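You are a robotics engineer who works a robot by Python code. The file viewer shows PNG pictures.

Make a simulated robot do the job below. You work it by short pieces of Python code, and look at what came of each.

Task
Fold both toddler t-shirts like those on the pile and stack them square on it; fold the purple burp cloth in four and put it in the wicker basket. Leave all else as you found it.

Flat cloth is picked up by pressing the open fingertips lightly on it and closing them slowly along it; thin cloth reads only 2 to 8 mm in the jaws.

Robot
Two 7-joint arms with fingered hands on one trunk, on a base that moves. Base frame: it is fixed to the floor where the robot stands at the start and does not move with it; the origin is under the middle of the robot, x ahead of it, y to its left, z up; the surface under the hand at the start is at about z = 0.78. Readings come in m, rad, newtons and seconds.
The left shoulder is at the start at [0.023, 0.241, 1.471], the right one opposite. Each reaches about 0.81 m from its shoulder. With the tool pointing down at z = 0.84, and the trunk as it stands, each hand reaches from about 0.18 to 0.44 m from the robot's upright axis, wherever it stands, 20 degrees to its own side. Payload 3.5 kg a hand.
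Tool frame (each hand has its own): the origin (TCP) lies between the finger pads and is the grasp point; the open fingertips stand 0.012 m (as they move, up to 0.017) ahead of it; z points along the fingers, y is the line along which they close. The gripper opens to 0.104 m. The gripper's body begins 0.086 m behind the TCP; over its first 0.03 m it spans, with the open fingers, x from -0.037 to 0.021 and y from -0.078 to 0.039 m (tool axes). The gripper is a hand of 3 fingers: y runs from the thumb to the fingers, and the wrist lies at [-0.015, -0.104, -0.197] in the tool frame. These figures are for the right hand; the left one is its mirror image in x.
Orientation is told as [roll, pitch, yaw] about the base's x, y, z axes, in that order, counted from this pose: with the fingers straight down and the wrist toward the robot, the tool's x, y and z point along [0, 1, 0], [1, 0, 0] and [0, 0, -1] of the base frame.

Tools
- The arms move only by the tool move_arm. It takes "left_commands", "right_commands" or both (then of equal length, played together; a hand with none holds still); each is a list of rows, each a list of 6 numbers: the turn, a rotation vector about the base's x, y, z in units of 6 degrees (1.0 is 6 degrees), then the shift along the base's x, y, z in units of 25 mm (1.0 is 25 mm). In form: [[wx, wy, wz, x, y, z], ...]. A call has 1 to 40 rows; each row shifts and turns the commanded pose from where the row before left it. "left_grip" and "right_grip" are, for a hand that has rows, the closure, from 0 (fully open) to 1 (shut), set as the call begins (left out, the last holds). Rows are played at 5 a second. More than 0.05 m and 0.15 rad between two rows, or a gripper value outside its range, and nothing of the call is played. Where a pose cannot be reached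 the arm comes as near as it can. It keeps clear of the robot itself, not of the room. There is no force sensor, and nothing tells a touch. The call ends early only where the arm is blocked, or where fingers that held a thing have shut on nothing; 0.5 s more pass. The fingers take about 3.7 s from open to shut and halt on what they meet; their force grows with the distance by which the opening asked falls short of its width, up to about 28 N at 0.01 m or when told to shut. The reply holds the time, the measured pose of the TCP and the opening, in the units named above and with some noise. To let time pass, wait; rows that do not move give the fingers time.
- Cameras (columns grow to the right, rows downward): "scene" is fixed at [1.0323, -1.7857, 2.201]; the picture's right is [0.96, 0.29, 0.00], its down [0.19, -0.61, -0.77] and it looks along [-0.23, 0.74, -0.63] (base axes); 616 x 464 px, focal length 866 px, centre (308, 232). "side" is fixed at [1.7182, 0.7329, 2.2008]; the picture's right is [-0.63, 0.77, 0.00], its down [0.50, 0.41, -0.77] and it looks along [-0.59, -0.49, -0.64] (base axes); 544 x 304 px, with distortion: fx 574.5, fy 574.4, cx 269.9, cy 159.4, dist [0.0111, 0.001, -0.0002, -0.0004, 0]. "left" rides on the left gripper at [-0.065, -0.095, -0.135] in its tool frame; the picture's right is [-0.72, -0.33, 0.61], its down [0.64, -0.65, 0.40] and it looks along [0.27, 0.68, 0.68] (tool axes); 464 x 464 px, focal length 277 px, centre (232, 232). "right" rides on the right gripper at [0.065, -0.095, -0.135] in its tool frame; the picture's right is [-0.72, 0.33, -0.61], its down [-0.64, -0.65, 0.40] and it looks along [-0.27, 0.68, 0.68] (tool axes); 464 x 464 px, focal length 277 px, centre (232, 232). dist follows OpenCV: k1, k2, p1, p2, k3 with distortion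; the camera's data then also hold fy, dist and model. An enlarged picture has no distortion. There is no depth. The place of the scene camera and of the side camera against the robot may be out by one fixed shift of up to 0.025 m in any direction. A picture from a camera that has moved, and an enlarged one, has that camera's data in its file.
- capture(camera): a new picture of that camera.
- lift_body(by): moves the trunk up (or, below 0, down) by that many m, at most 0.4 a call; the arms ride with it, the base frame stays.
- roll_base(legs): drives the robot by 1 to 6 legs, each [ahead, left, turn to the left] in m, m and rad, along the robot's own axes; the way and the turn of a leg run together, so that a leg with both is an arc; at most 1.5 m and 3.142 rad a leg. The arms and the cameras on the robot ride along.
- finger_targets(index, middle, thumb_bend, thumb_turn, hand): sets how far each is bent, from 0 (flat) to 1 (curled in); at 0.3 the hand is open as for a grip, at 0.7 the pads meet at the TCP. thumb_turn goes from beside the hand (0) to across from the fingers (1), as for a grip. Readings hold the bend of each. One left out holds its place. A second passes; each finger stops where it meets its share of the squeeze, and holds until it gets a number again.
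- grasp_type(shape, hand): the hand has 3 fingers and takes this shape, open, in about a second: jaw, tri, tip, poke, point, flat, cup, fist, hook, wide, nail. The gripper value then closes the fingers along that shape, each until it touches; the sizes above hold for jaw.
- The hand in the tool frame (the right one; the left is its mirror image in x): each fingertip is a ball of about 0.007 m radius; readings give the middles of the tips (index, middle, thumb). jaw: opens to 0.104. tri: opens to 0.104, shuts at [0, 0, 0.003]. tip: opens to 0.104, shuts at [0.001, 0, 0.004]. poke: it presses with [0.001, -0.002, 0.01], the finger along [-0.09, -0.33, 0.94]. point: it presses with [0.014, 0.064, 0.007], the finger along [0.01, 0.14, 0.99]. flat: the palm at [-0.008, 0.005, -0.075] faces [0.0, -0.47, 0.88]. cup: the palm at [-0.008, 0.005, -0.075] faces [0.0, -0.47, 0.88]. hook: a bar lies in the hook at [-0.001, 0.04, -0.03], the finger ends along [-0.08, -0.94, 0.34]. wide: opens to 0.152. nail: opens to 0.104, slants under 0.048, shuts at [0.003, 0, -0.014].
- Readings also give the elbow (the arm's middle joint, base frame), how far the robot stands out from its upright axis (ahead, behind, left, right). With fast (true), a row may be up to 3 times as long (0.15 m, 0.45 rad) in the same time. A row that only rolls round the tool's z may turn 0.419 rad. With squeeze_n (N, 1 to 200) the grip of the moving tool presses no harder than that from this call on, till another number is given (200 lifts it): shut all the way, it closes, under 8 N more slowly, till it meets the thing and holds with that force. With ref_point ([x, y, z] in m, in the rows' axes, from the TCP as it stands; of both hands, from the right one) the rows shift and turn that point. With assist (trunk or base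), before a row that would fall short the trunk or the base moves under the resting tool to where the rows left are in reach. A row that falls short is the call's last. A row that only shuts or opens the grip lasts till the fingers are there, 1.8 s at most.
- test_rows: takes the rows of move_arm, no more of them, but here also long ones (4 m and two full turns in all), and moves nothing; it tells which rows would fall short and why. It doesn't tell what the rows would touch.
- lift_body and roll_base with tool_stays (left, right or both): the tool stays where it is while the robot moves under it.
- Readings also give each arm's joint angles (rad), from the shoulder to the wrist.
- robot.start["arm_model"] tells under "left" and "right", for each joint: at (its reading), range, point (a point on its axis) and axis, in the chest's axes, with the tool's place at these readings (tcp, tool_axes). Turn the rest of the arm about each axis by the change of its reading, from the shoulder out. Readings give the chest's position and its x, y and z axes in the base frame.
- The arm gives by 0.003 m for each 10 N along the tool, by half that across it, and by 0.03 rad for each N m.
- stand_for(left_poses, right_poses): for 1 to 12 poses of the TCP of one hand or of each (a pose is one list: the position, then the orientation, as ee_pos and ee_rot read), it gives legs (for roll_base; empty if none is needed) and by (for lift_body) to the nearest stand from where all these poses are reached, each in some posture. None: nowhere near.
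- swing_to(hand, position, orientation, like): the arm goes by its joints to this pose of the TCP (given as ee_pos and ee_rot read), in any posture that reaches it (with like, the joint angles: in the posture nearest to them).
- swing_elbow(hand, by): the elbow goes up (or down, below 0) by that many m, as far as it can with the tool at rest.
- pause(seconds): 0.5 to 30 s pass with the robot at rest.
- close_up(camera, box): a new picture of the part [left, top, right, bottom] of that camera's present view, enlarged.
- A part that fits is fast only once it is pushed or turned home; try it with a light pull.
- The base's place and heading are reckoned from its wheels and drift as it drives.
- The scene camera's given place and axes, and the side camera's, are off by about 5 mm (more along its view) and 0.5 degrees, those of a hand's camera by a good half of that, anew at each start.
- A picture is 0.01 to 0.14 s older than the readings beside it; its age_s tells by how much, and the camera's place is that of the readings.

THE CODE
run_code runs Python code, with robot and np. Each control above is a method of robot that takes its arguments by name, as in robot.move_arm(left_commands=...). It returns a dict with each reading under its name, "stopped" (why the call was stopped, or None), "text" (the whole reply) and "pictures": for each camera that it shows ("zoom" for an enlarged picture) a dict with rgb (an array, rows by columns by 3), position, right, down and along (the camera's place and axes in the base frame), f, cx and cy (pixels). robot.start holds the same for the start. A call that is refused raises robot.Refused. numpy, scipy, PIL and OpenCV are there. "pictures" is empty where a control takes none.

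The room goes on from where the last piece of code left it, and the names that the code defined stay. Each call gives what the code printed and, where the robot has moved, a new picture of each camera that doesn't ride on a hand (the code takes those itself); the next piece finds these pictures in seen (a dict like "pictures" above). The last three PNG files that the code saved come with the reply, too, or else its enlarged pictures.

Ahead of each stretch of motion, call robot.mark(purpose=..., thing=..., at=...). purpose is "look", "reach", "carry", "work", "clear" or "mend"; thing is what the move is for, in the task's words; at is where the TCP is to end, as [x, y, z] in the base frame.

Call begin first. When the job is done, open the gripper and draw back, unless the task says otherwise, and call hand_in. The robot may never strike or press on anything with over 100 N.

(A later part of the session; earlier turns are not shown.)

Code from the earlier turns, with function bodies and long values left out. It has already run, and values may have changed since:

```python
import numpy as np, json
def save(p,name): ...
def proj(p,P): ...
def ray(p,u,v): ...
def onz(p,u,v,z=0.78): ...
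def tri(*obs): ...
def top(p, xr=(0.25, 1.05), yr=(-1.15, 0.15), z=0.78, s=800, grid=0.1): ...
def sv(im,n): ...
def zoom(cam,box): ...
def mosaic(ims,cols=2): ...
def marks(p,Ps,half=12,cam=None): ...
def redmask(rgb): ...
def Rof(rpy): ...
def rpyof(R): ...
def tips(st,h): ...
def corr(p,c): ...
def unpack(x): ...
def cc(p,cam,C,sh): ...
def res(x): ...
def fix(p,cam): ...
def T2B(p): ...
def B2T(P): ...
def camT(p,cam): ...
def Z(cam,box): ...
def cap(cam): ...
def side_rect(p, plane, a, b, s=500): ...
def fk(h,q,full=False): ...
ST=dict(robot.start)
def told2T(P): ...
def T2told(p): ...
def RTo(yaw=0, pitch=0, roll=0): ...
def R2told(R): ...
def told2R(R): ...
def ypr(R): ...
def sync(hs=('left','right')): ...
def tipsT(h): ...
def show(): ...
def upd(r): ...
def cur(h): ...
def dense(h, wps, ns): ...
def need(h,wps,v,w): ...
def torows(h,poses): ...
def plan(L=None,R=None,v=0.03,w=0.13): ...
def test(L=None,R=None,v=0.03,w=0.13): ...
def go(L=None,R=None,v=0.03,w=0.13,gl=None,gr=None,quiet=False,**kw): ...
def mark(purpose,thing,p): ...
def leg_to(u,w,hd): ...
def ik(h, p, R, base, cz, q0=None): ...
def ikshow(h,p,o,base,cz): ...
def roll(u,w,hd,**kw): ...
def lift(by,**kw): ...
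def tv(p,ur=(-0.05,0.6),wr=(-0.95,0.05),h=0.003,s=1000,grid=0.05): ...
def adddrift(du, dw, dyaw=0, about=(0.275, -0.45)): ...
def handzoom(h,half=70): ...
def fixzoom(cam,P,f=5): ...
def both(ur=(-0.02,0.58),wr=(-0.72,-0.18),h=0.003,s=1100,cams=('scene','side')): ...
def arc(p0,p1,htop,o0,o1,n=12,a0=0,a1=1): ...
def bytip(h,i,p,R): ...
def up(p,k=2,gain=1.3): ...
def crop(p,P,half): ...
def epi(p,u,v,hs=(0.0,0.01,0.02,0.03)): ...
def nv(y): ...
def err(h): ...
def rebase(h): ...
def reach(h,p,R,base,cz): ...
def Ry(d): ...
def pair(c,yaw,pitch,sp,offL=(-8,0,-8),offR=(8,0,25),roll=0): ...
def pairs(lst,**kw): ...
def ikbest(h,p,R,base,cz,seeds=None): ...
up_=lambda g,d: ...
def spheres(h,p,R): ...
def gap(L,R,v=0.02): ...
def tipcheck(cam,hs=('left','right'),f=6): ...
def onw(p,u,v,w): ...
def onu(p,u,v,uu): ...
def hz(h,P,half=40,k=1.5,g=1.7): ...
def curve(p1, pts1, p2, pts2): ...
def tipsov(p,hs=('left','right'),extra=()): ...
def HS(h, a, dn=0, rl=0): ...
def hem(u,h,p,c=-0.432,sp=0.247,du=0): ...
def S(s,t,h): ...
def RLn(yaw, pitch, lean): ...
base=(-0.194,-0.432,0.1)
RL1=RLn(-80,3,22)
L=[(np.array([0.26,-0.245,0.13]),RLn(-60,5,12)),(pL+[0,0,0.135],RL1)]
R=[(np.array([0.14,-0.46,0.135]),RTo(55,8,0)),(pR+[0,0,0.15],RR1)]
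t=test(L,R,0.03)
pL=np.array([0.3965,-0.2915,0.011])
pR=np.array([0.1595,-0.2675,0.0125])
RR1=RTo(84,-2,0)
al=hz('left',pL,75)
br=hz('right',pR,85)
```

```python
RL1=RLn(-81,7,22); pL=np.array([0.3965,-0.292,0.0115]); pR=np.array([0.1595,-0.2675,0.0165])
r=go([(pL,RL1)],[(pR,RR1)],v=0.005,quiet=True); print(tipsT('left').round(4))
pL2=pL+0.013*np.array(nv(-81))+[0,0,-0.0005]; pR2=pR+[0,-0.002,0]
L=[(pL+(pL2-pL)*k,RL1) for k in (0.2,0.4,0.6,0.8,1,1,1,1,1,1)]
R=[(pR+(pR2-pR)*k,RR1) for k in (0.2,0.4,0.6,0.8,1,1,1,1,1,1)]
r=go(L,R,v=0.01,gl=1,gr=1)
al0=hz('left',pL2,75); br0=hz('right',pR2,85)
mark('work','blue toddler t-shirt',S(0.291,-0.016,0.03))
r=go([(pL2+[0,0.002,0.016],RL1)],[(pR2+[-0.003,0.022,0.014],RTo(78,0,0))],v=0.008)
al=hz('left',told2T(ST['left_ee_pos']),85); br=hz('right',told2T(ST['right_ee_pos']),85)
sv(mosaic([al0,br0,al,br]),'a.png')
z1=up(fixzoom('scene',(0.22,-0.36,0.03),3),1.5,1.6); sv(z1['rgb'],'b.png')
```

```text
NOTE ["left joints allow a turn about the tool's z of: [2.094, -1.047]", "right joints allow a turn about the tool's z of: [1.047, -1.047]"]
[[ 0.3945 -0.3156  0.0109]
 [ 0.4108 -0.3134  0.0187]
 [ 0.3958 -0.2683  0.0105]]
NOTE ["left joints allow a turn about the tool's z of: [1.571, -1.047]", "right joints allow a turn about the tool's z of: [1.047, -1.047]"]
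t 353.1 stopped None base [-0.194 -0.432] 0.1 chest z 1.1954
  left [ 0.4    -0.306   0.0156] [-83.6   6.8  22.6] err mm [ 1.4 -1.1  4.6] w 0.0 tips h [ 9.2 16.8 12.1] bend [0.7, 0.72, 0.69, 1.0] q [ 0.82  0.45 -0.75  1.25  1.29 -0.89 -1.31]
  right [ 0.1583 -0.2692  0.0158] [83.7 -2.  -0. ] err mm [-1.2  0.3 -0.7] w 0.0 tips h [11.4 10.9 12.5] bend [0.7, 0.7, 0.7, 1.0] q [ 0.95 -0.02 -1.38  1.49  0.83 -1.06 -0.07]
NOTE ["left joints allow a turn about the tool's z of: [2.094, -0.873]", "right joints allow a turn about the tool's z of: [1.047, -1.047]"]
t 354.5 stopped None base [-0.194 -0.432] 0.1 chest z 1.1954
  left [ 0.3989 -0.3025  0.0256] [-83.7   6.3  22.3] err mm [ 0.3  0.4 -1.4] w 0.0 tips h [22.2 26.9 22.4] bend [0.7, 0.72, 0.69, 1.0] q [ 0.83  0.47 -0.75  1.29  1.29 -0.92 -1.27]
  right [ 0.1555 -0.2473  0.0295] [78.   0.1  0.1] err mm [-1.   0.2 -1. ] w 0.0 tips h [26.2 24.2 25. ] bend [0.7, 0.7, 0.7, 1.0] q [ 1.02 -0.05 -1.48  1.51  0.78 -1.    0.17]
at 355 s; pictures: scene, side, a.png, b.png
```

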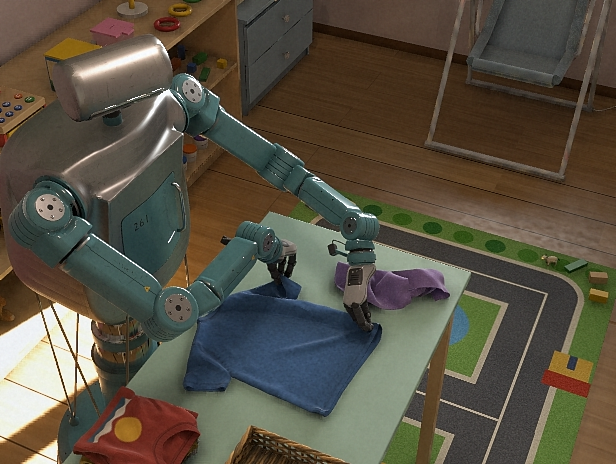

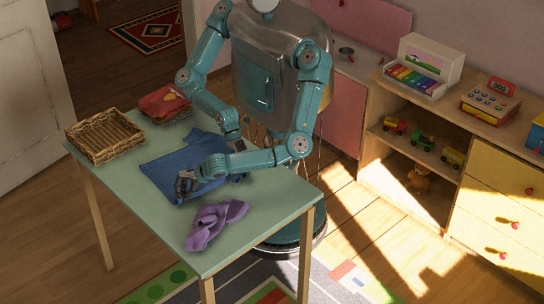

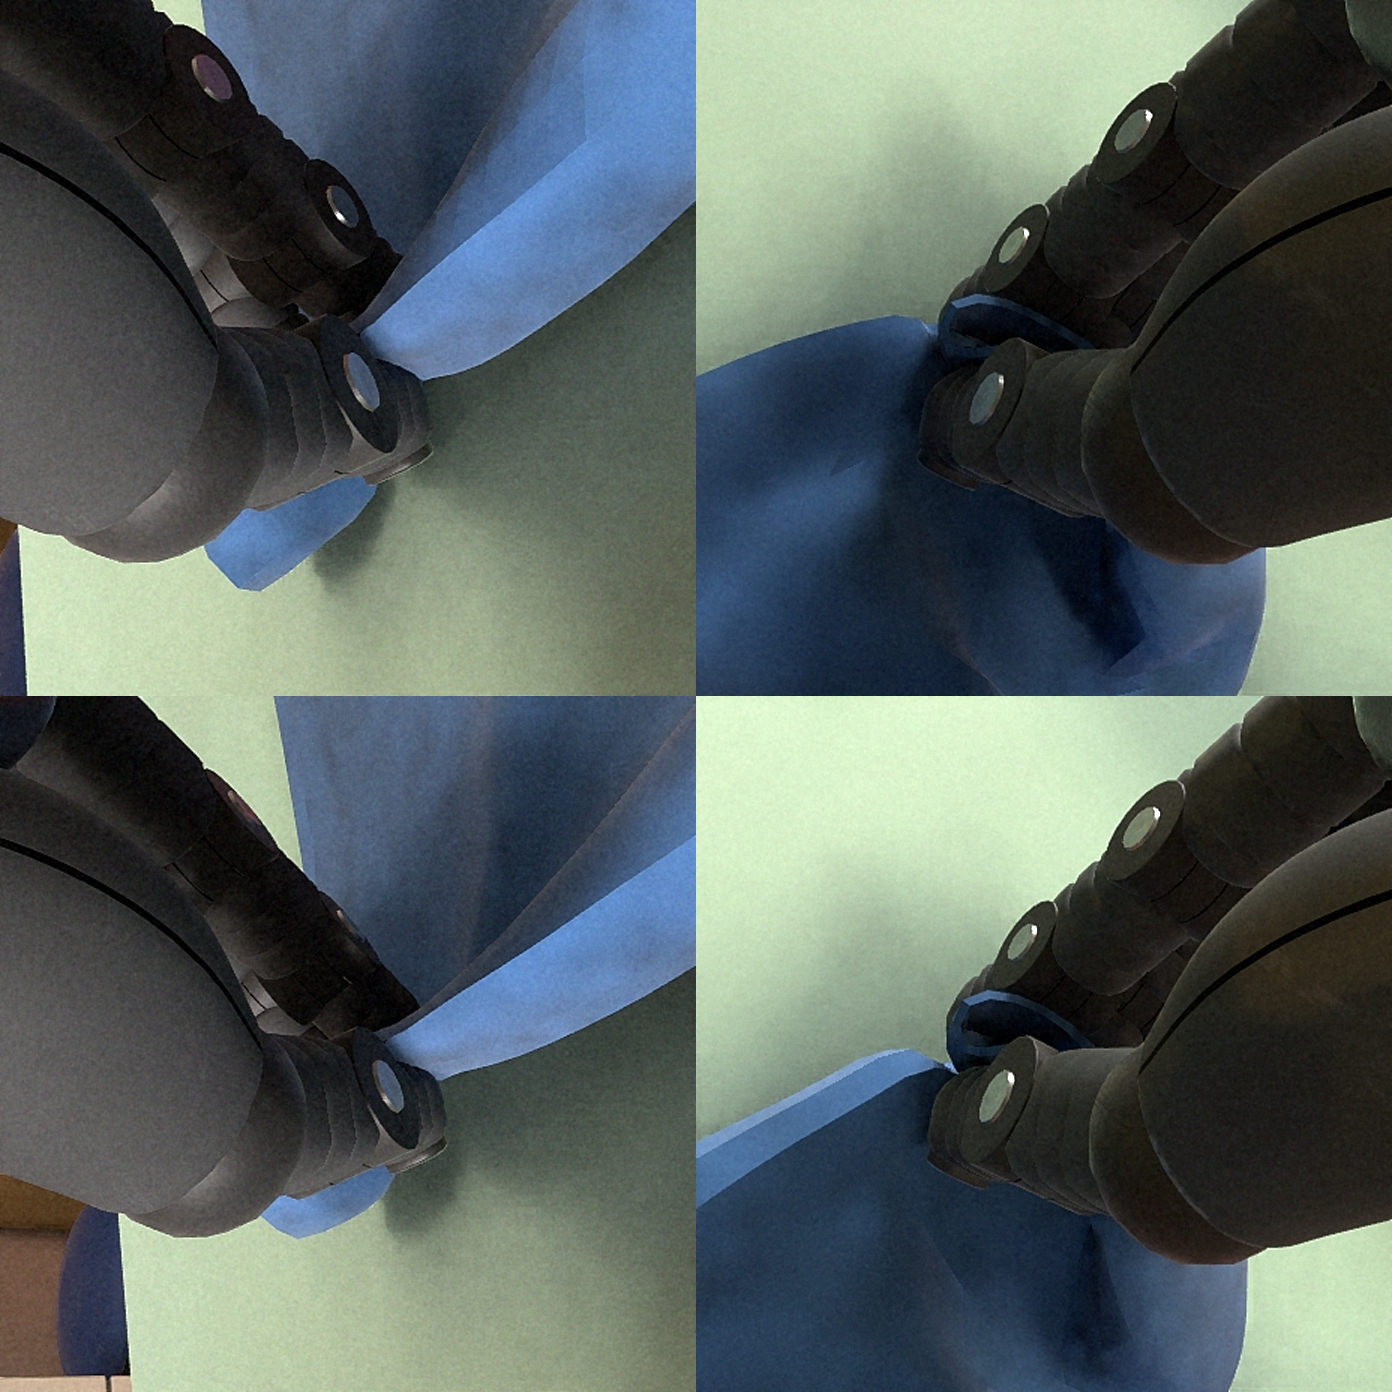

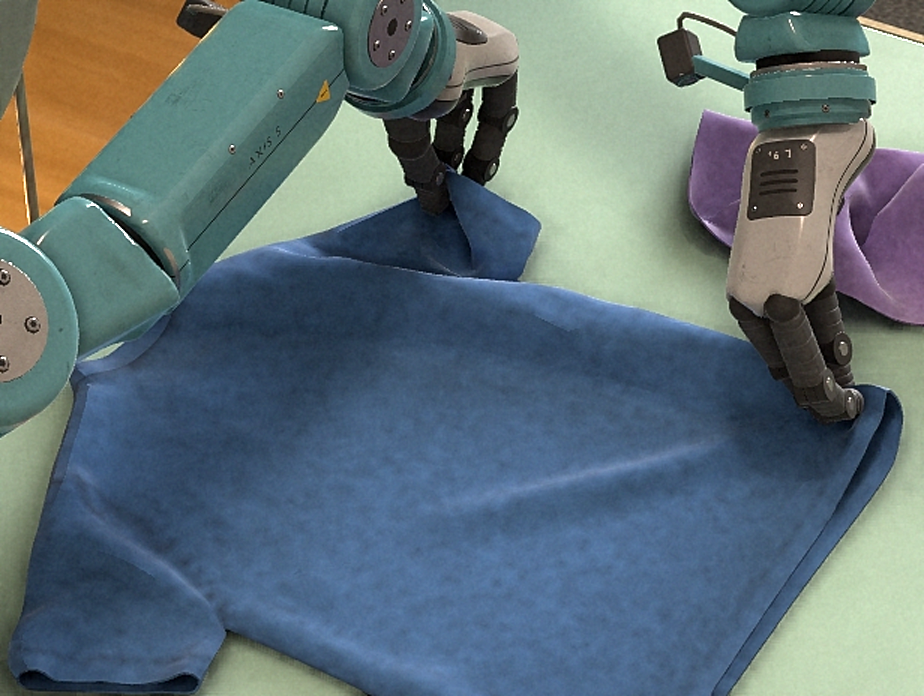

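```python
R=[(np.array([0.151,-0.225,0.03]),RTo(72,4,0)),(np.array([0.146,-0.205,0.028]),RTo(66,8,0))]
t=test(None,R,0.01); print(t['text'][:400].split('right fingertips')[0])
if 'every row' in t['text']:
    r=go(None,R,v=0.009)
br=up(cap('right'),1.5,1.9)
z1=up(fixzoom('scene',(0.22,-0.38,0.03),2.6),1.5,1.7); z2=up(fixzoom('side',(0.22,-0.38,0.03),3),1.8,1.6)
sv(mosaic([z1,z2]),'a.png'); sv(br['rgb'],'c.png')
sv(both((-0.02,0.5),(-0.72,-0.16),0.005,1200),'b.png')
```

```text
TEST 6 every row is in reach
right fingertips at the last pose, as now bent (base frame): [[0.513, -0.279, 0.802], [0.526, -0.286, 0.801], [0.511, -0.293, 0.8]]
every row is in reach

NOTE ["right joints allow a turn about the tool's z of: [0.524, -1.222]"]
t 356.3 stopped None base [-0.194 -0.432] 0.1 chest z 1.1958
  left [ 0.3988 -0.3029  0.0254] [-83.7   6.4  22.2] err mm [ 0.3 -0.1 -1.6] w 0.0 tips h [22.  26.7 22.2] bend [0.7, 0.72, 0.7, 1.0] q [ 0.83  0.47 -0.75  1.29  1.29 -0.92 -1.27]
  right [ 0.1456 -0.2045  0.0262] [66.   7.8 -0. ] err mm [-0.4  0.5 -1.8] w 0.0 tips h [23.2 21.5 20.3] bend [0.7, 0.7, 0.7, 1.0] q [ 0.93 -0.13 -1.52  1.5   0.42 -0.94  0.52]
at 356 s; pictures: scene, side, a.png, c.png, b.png
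```

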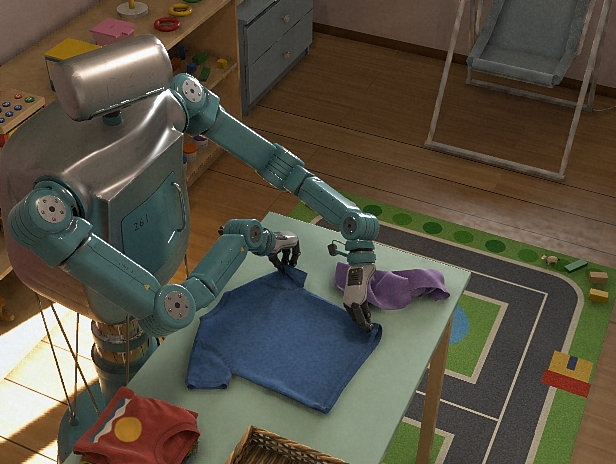

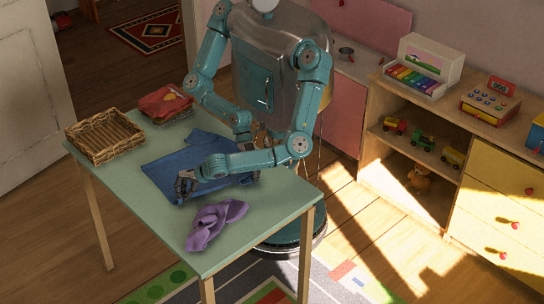

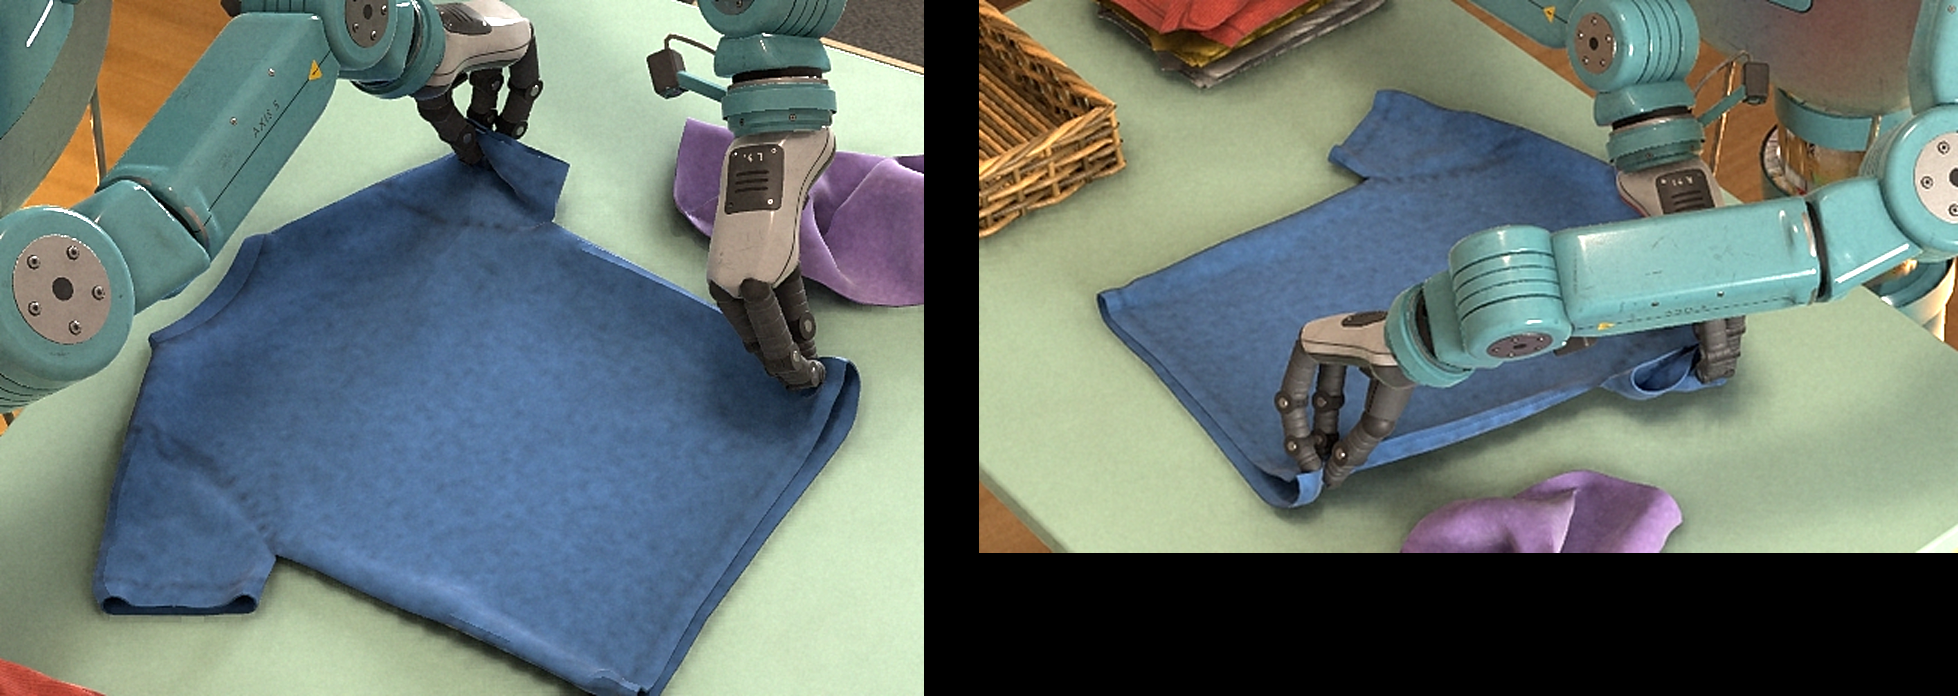

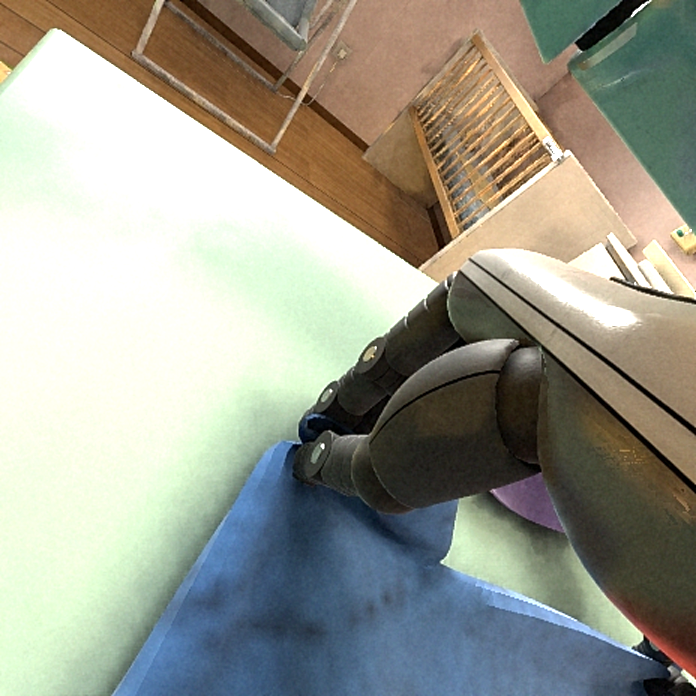

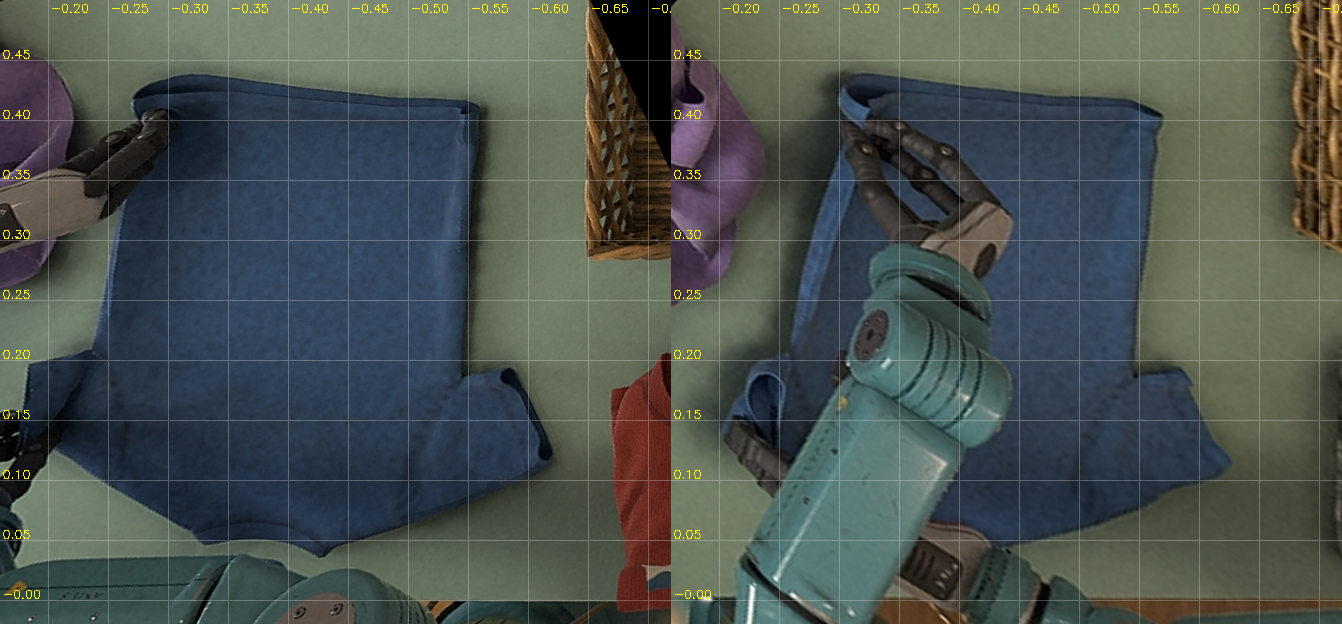

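```python
H0=np.array([0.4265,-0.419,0]); lat=np.array([0.101,0.995,0]); ax=np.array([-0.995,0.101,0])
def st(p): d=np.array(p)-H0; return round(float(d@ax),4),round(float(d@lat),4)
print(st(cur('left')[0]),st(cur('right')[0]))
L=[];R=[]
for th,tl,hl in [(30,0.111,0.03),(50,0.107,0.035),(70,0.101,0.039),(90,0.094,0.041),(110,0.086,0.041),(130,0.078,0.038),(150,0.071,0.034),(168,0.066,0.030)]:
    k=(th-10)/158; a=np.radians(th)
    R.append((S(0.301,0.0865+0.099*np.cos(a),0.014+0.076*np.sin(a)),RTo(66+46*k,8+36*k,0)))
    L.append((S(0.039,tl,hl),RLn(-83-7*k,6-36*k,22+2*k)))
t=test(L,R,0.014); print(t['text'][:400].split('left fingertips')[0], gap(L,R))
if 'every row' in t['text']:
    r=go(L,R,v=0.016)
    br=up(cap('right'),1.5,1.9); al=up(cap('left'),1.5,1.9)
    z1=up(fixzoom('scene',(0.22,-0.38,0.03),2.6),1.5,1.7); z2=up(fixzoom('side',(0.22,-0.38,0.03),3),1.8,1.6)
    sv(mosaic([z1,z2]),'a.png'); sv(mosaic([al,br]),'c.png')
    sv(both((-0.02,0.5),(-0.72,-0.16),0.008,1200),'b.png')
```

```text
(0.0396, 0.1128) (0.3007, 0.1846)
TEST 22 every row is in reach
left fingertips at the last pose, as now bent (base frame): [[0.743, -0.462, 0.802], [0.755, -0.462, 0.81], [0.746, -0.452, 0.811]]
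right fingertips at the last pose, as now bent (base frame): [[0.463, -0.471, 0.806], [0.477, -0.466, 0.806], [0.471, -0.479, 0.797]]
min gap 0.075 at row 0 of 16 [0, 5]
every row is in reach
 0.0746890404253599
NOTE ["left joints allow a turn about the tool's z of: [0.698, -1.92]", "right joints allow a turn about the tool's z of: [0.873, -2.967]"]
t 360.7 stopped None base [-0.194 -0.432] 0.1 chest z 1.195
  left [ 0.3946 -0.3486  0.0289] [-76.9 -27.4  27.2] err mm [ 0.2  0.8 -1.1] w 0.0 tips h [24.1 30.3 31.7] bend [0.7, 0.72, 0.7, 1.0] q [ 1.05  0.2  -1.08  1.25  0.62 -1.27 -0.71]
  right [ 0.1254 -0.3983  0.0282] [1.12e+02 4.38e+01 1.00e-01] err mm [-0.6  0.6 -1.6] w 0.0 tips h [27.2 27.  17.5] bend [0.7, 0.71, 0.7, 1.0] q [ 1.48  0.27 -2.45  1.44  0.61  0.92  0.43]
at 361 s; pictures: scene, side, a.png, c.png, b.png
```

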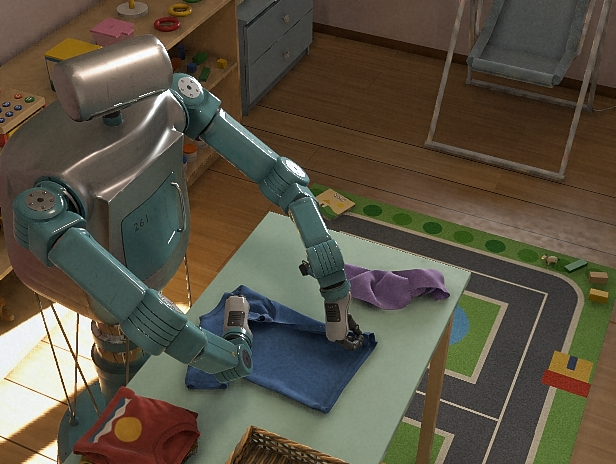

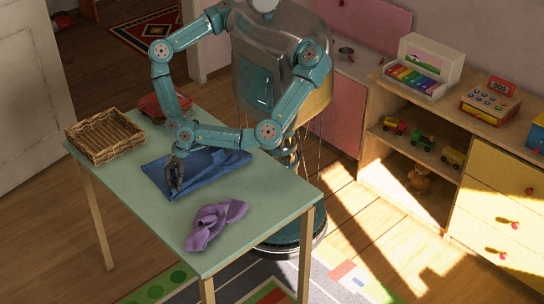

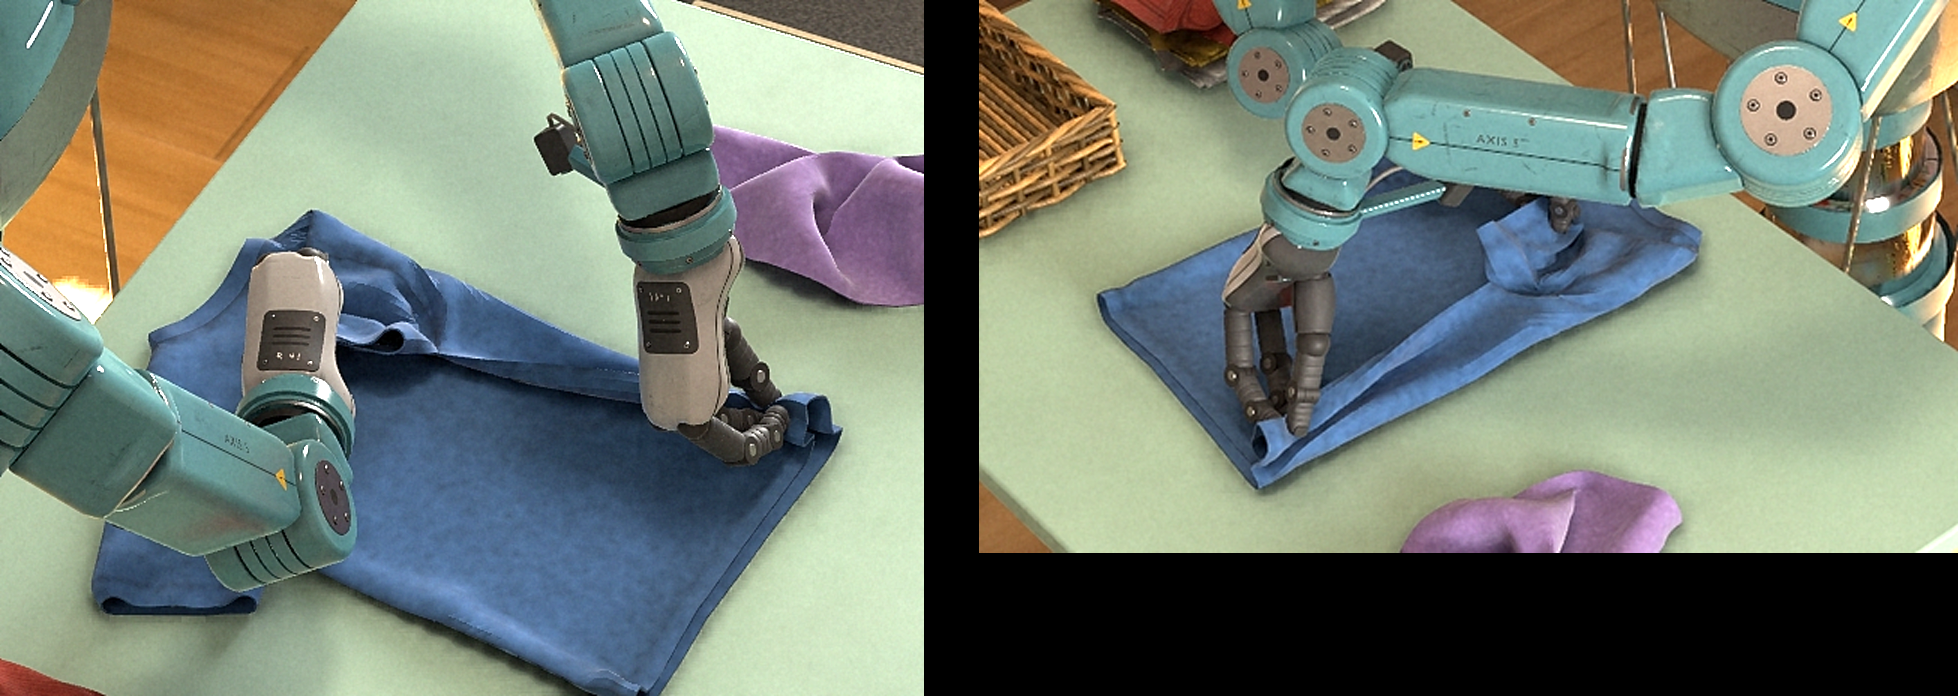

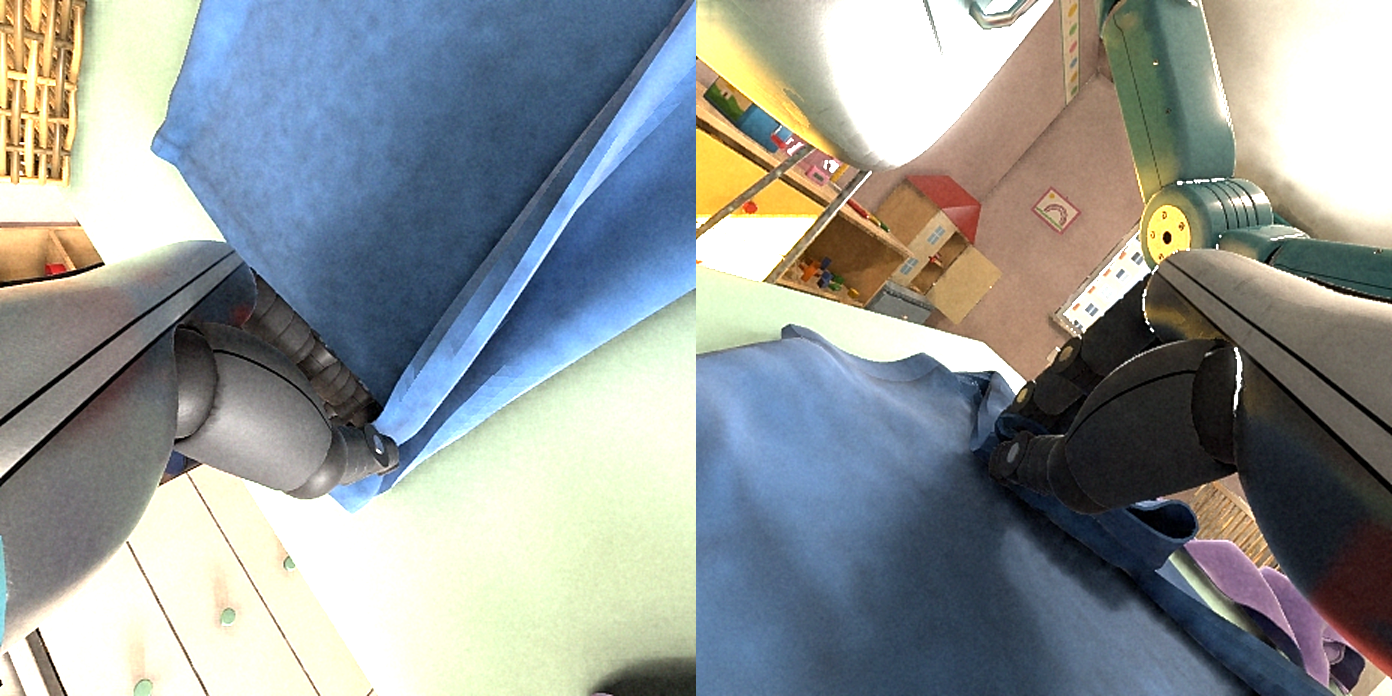

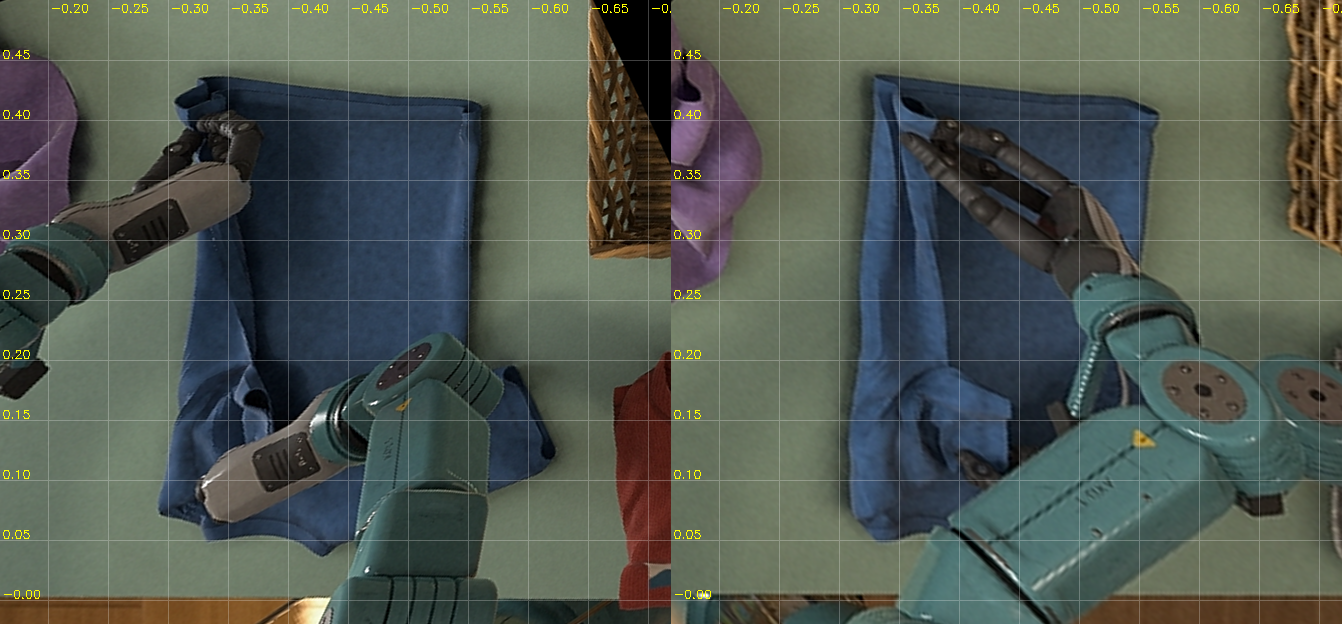

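```python
mark('clear','blue toddler t-shirt',(0.12,-0.47,0.08))
RLe=RLn(-90,-30,24); RRe=RTo(112,44,0)
L=[(S(0.039,t_,h_),RLe) for t_,h_ in [(0.064,0.027),(0.063,0.026),(0.061,0.027),(0.058,0.029),(0.052,0.032),(0.04,0.040),(0.02,0.055),(0.0,0.075)]]
R=[(S(0.301+ds,t_,h_),RRe) for ds,t_,h_ in [(0,-0.012,0.029),(0,-0.012,0.031),(0,-0.012,0.033),(0,-0.015,0.035),(-0.002,-0.024,0.037),(-0.005,-0.038,0.042),(-0.008,-0.056,0.055),(-0.01,-0.072,0.075)]]
t=test(L,R,0.025); print(t['text'][:400].split('left fingertips')[0], gap(L,R))
if 'every row' in t['text']:
    r=go(L,R,v=0.025,gl=0.72,gr=0.72)
    br=up(cap('right'),1.5,1.9); al=up(cap('left'),1.5,1.9)
    z1=up(fixzoom('scene',(0.22,-0.38,0.03),2.6),1.5,1.7); z2=up(fixzoom('side',(0.22,-0.38,0.03),3),1.8,1.6)
    sv(mosaic([z1,z2]),'a.png'); sv(mosaic([al,br]),'c.png')
    sv(both((-0.02,0.5),(-0.72,-0.16),0.008,1200),'b.png')
```

```text
TEST 10 every row is in reach
left fingertips at the last pose, as now bent (base frame): [[0.728, -0.526, 0.847], [0.739, -0.526, 0.854], [0.73, -0.516, 0.856]]
right fingertips at the last pose, as now bent (base frame): [[0.458, -0.533, 0.851], [0.472, -0.528, 0.851], [0.466, -0.54, 0.842]]
min gap 0.107 at row 9 of 10 [0, 5]
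every row is in reach
 0.10694515960378456
NOTE ["left joints allow a turn about the tool's z of: [0.698, -1.745]", "right joints allow a turn about the tool's z of: [3.665, -4.014]"]
t 363.2 stopped None base [-0.194 -0.432] 0.1 chest z 1.1952
  left [ 0.3879 -0.4146  0.074 ] [-76.9 -27.4  27.1] err mm [ 0.2  0.4 -1. ] w 0.0281 tips h [59.  65.  82.3] bend [0.59, 0.59, 0.59, 1.0] q [ 1.13  0.04 -1.09  1.2   0.6  -1.38 -0.63]
  right [ 0.1296 -0.4609  0.074 ] [112.   43.7   0. ] err mm [-0.1  0.3 -1. ] w 0.0304 tips h [86.  85.8 55.9] bend [0.59, 0.59, 0.58, 1.0] q [ 1.48  0.61 -2.21  1.62  0.18  0.87  0.72]
at 363 s; pictures: scene, side, a.png, c.png, b.png
```

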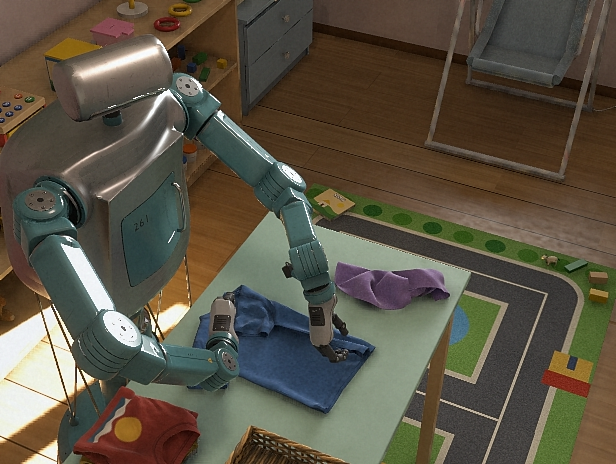

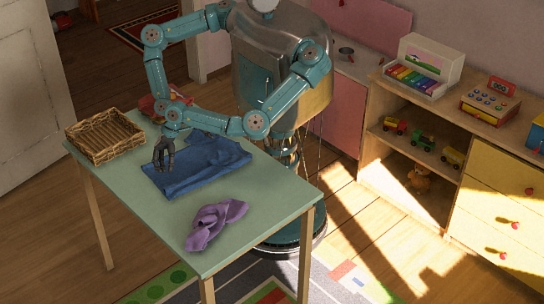

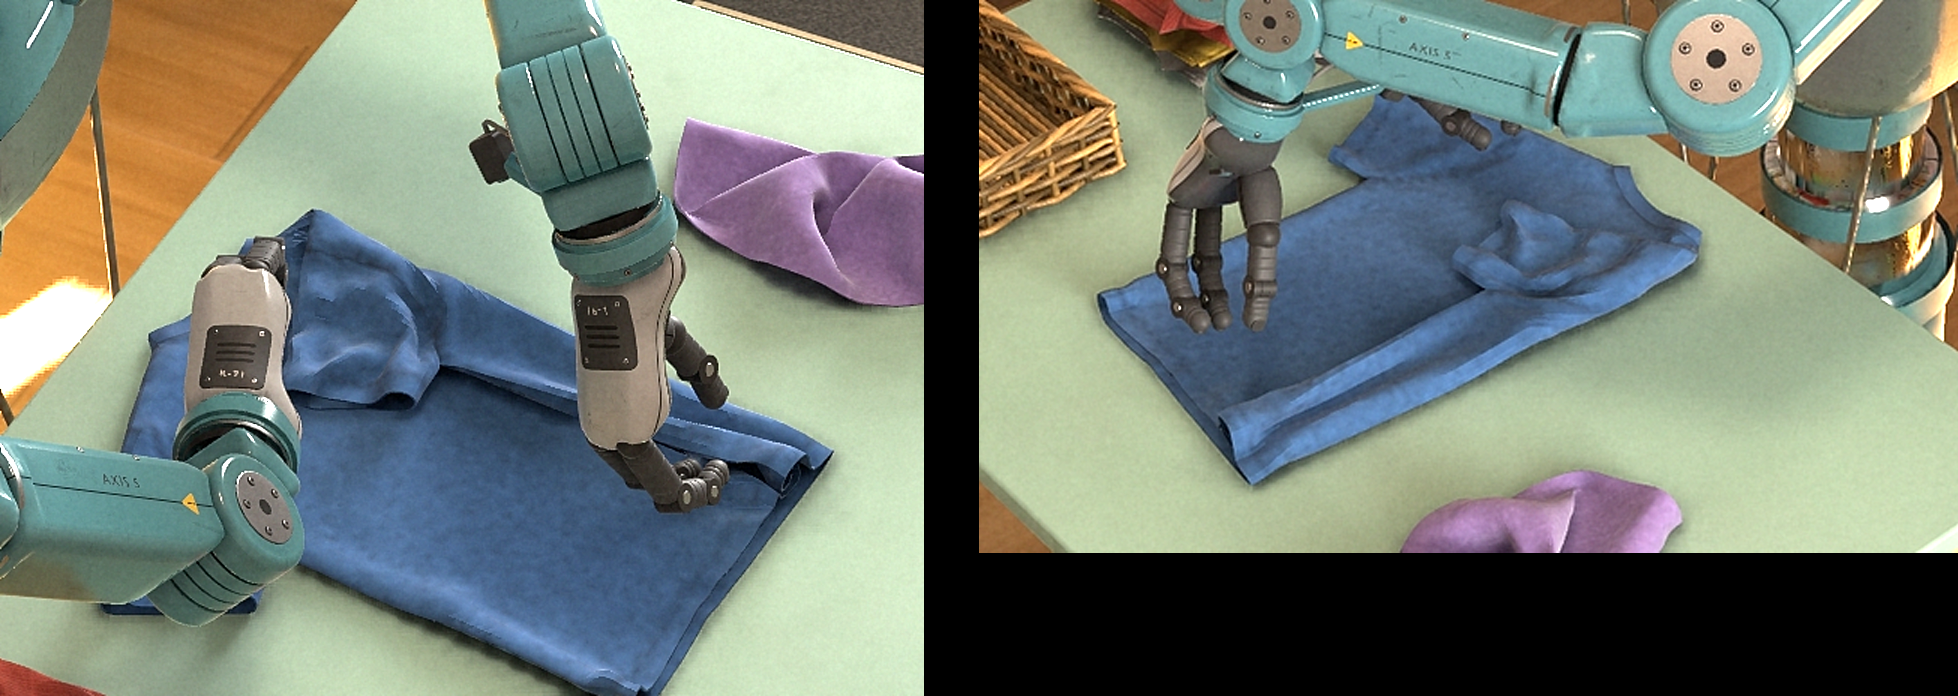

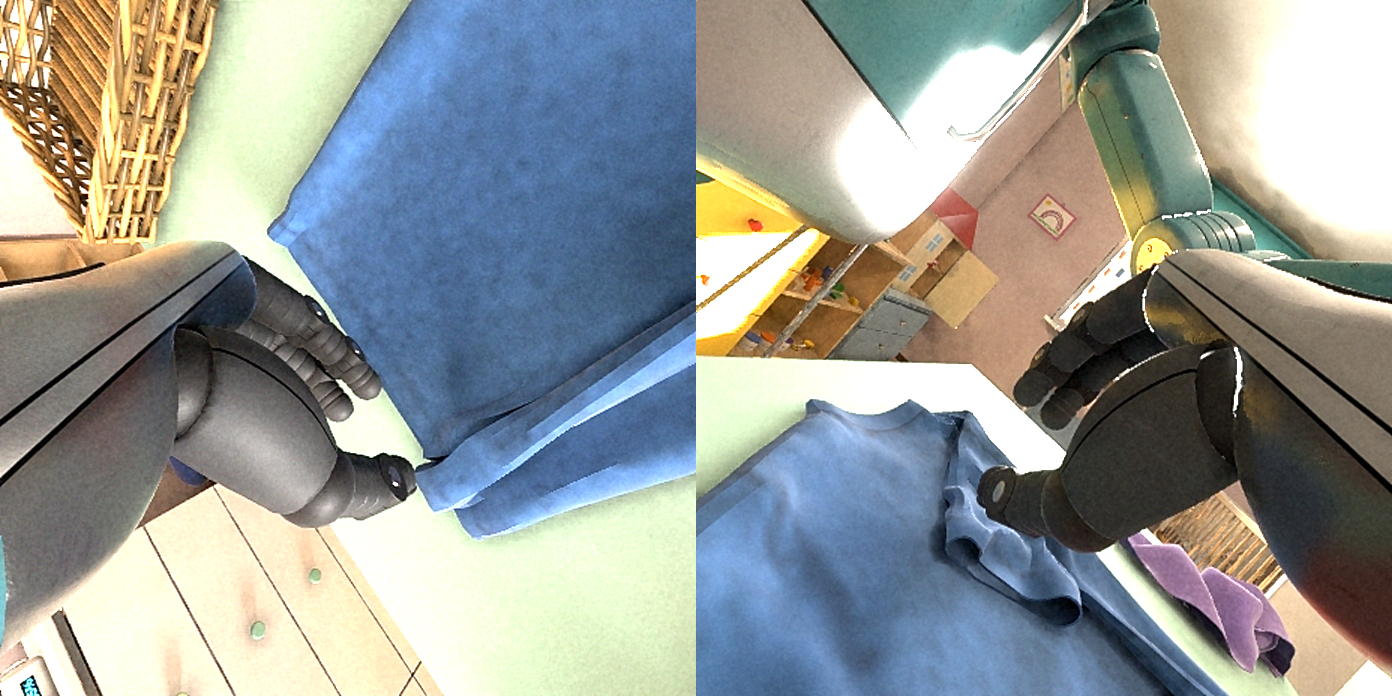

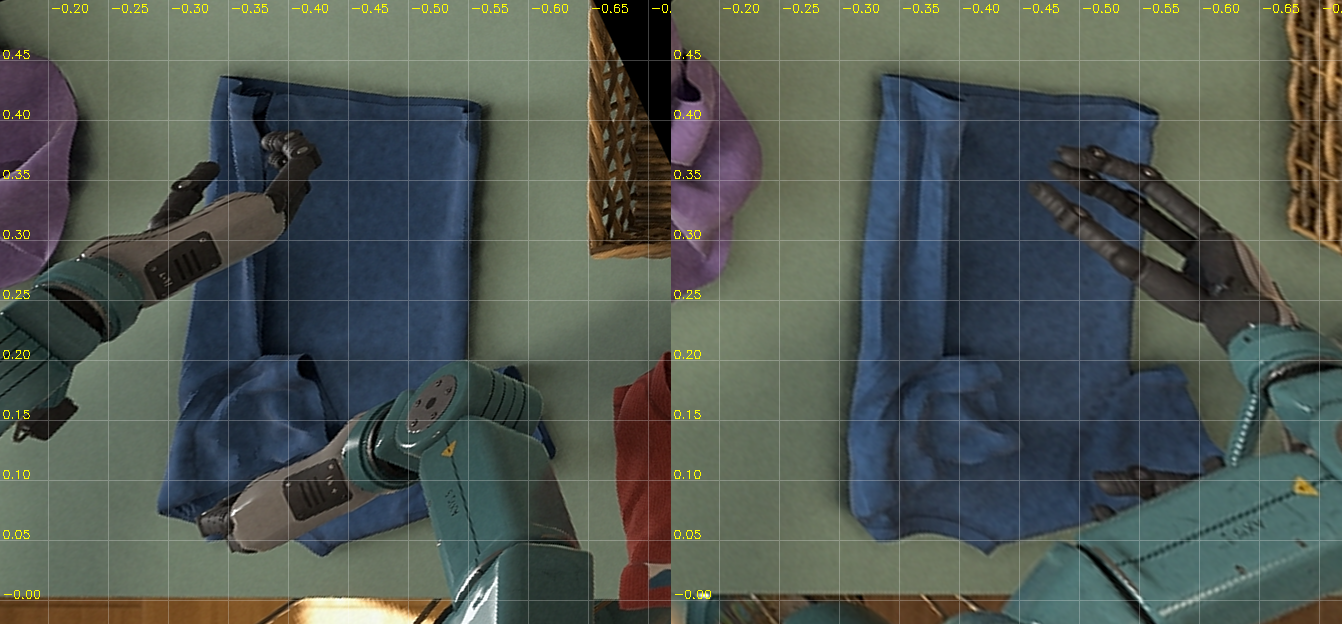

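```python
mark('reach','blue toddler t-shirt',(0.108,-0.588,0.012))
RR1=RLn(74,6,16); RL1=RTo(-148,-2,0)
pR=np.array([0.375,-0.549,0.0]); pL=np.array([0.108,-0.586,0.0])
L=[(np.array([0.31,-0.37,0.10]),RLn(-95,-12,14)),(np.array([0.18,-0.42,0.10]),RTo(-125,0,0)),(pL+[0,0,0.055],RL1)]
R=[(np.array([0.17,-0.57,0.11]),RTo(92,20,0)),(np.array([0.30,-0.585,0.095]),RLn(78,8,10)),(pR+[0,0,0.05],RR1)]
t=test(L,R,0.03); print(t['text'][:500].split('left fingertips')[0], gap(L,R))
print(reach('left',pL+[0,0,0.012],RL1,base,1.195), reach('right',pR+[0,0,0.012],RR1,base,1.195), reach('right',S(0.04,-0.066,0.028),RLn(80,-30,20),base,1.195))
```

```text
TEST 17 every row is in reach
left fingertips at the last pose, as now bent (base frame): [[0.406, -0.659, 0.828], [0.412, -0.675, 0.828], [0.448, -0.647, 0.831]]
right fingertips at the last pose, as now bent (base frame): [[0.7, -0.634, 0.824], [0.715, -0.641, 0.829], [0.688, -0.677, 0.822]]
min gap 0.054 at row 23 of 24 [3, 0]
every row is in reach
 0.054012347141164783
0.5539927822723169 0.5283357360198734 0.5645073452477615
at 363 s; pictures: scene, side
```

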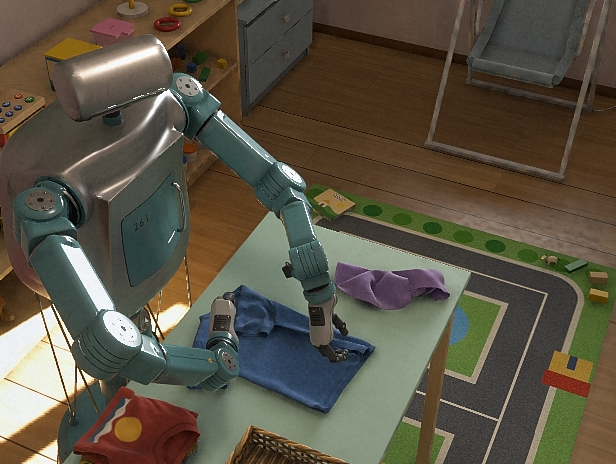

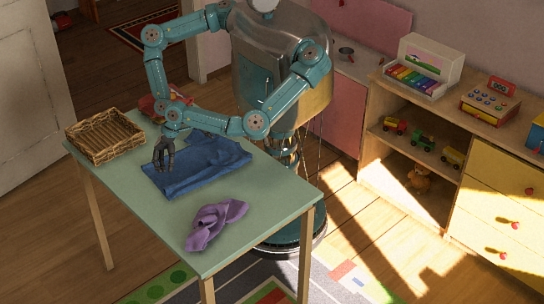

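```python
r=go(L,R,v=0.03,gl=0.70,gr=0.70)
al=hz('left',pL,80); br=hz('right',pR,80)
sv(mosaic([al,br]),'a.png')
sv(mosaic([tv(al,(0.04,0.19),(-0.66,-0.51),0.005,4000,0.01),tv(br,(0.30,0.45),(-0.62,-0.47),0.005,4000,0.01)]),'b.png')
print(tipsT('left').round(4),tipsT('right').round(4))
sv(both((-0.02,0.5),(-0.72,-0.16),0.008,1200),'c.png')
```

```text
NOTE ["left joints allow a turn about the tool's z of: [0.349, -1.92]", "right joints allow a turn about the tool's z of: [0.873, -3.665]"]
t 367.1 stopped None base [-0.194 -0.432] 0.1 chest z 1.1959
  left [ 0.1087 -0.5859  0.054 ] [-1.481e+02 -2.300e+00  1.000e-01] err mm [ 0.7  0.1 -1. ] w 0.03 tips h [48.8 50.1 52.2] bend [0.58, 0.58, 0.59, 1.0] q [ 1.12 -0.19 -1.41  1.24  1.51 -1.42 -1.25]
  right [ 0.3745 -0.5487  0.0485] [ 75.7   5.5 -15.9] err mm [-0.5  0.3 -1.5] w 0.0318 tips h [45.8 49.5 43.5] bend [0.58, 0.58, 0.58, 1.0] q [ 1.78  0.5  -2.36  1.47 -0.33  0.11  1.6 ]
[[ 0.0856 -0.5929  0.0488]
 [ 0.0946 -0.6069  0.0501]
 [ 0.1284 -0.5735  0.0522]] [[ 0.3751 -0.5253  0.0458]
 [ 0.3914 -0.5288  0.0495]
 [ 0.3698 -0.5709  0.0435]]
at 367 s; pictures: scene, side, a.png, b.png, c.png
```

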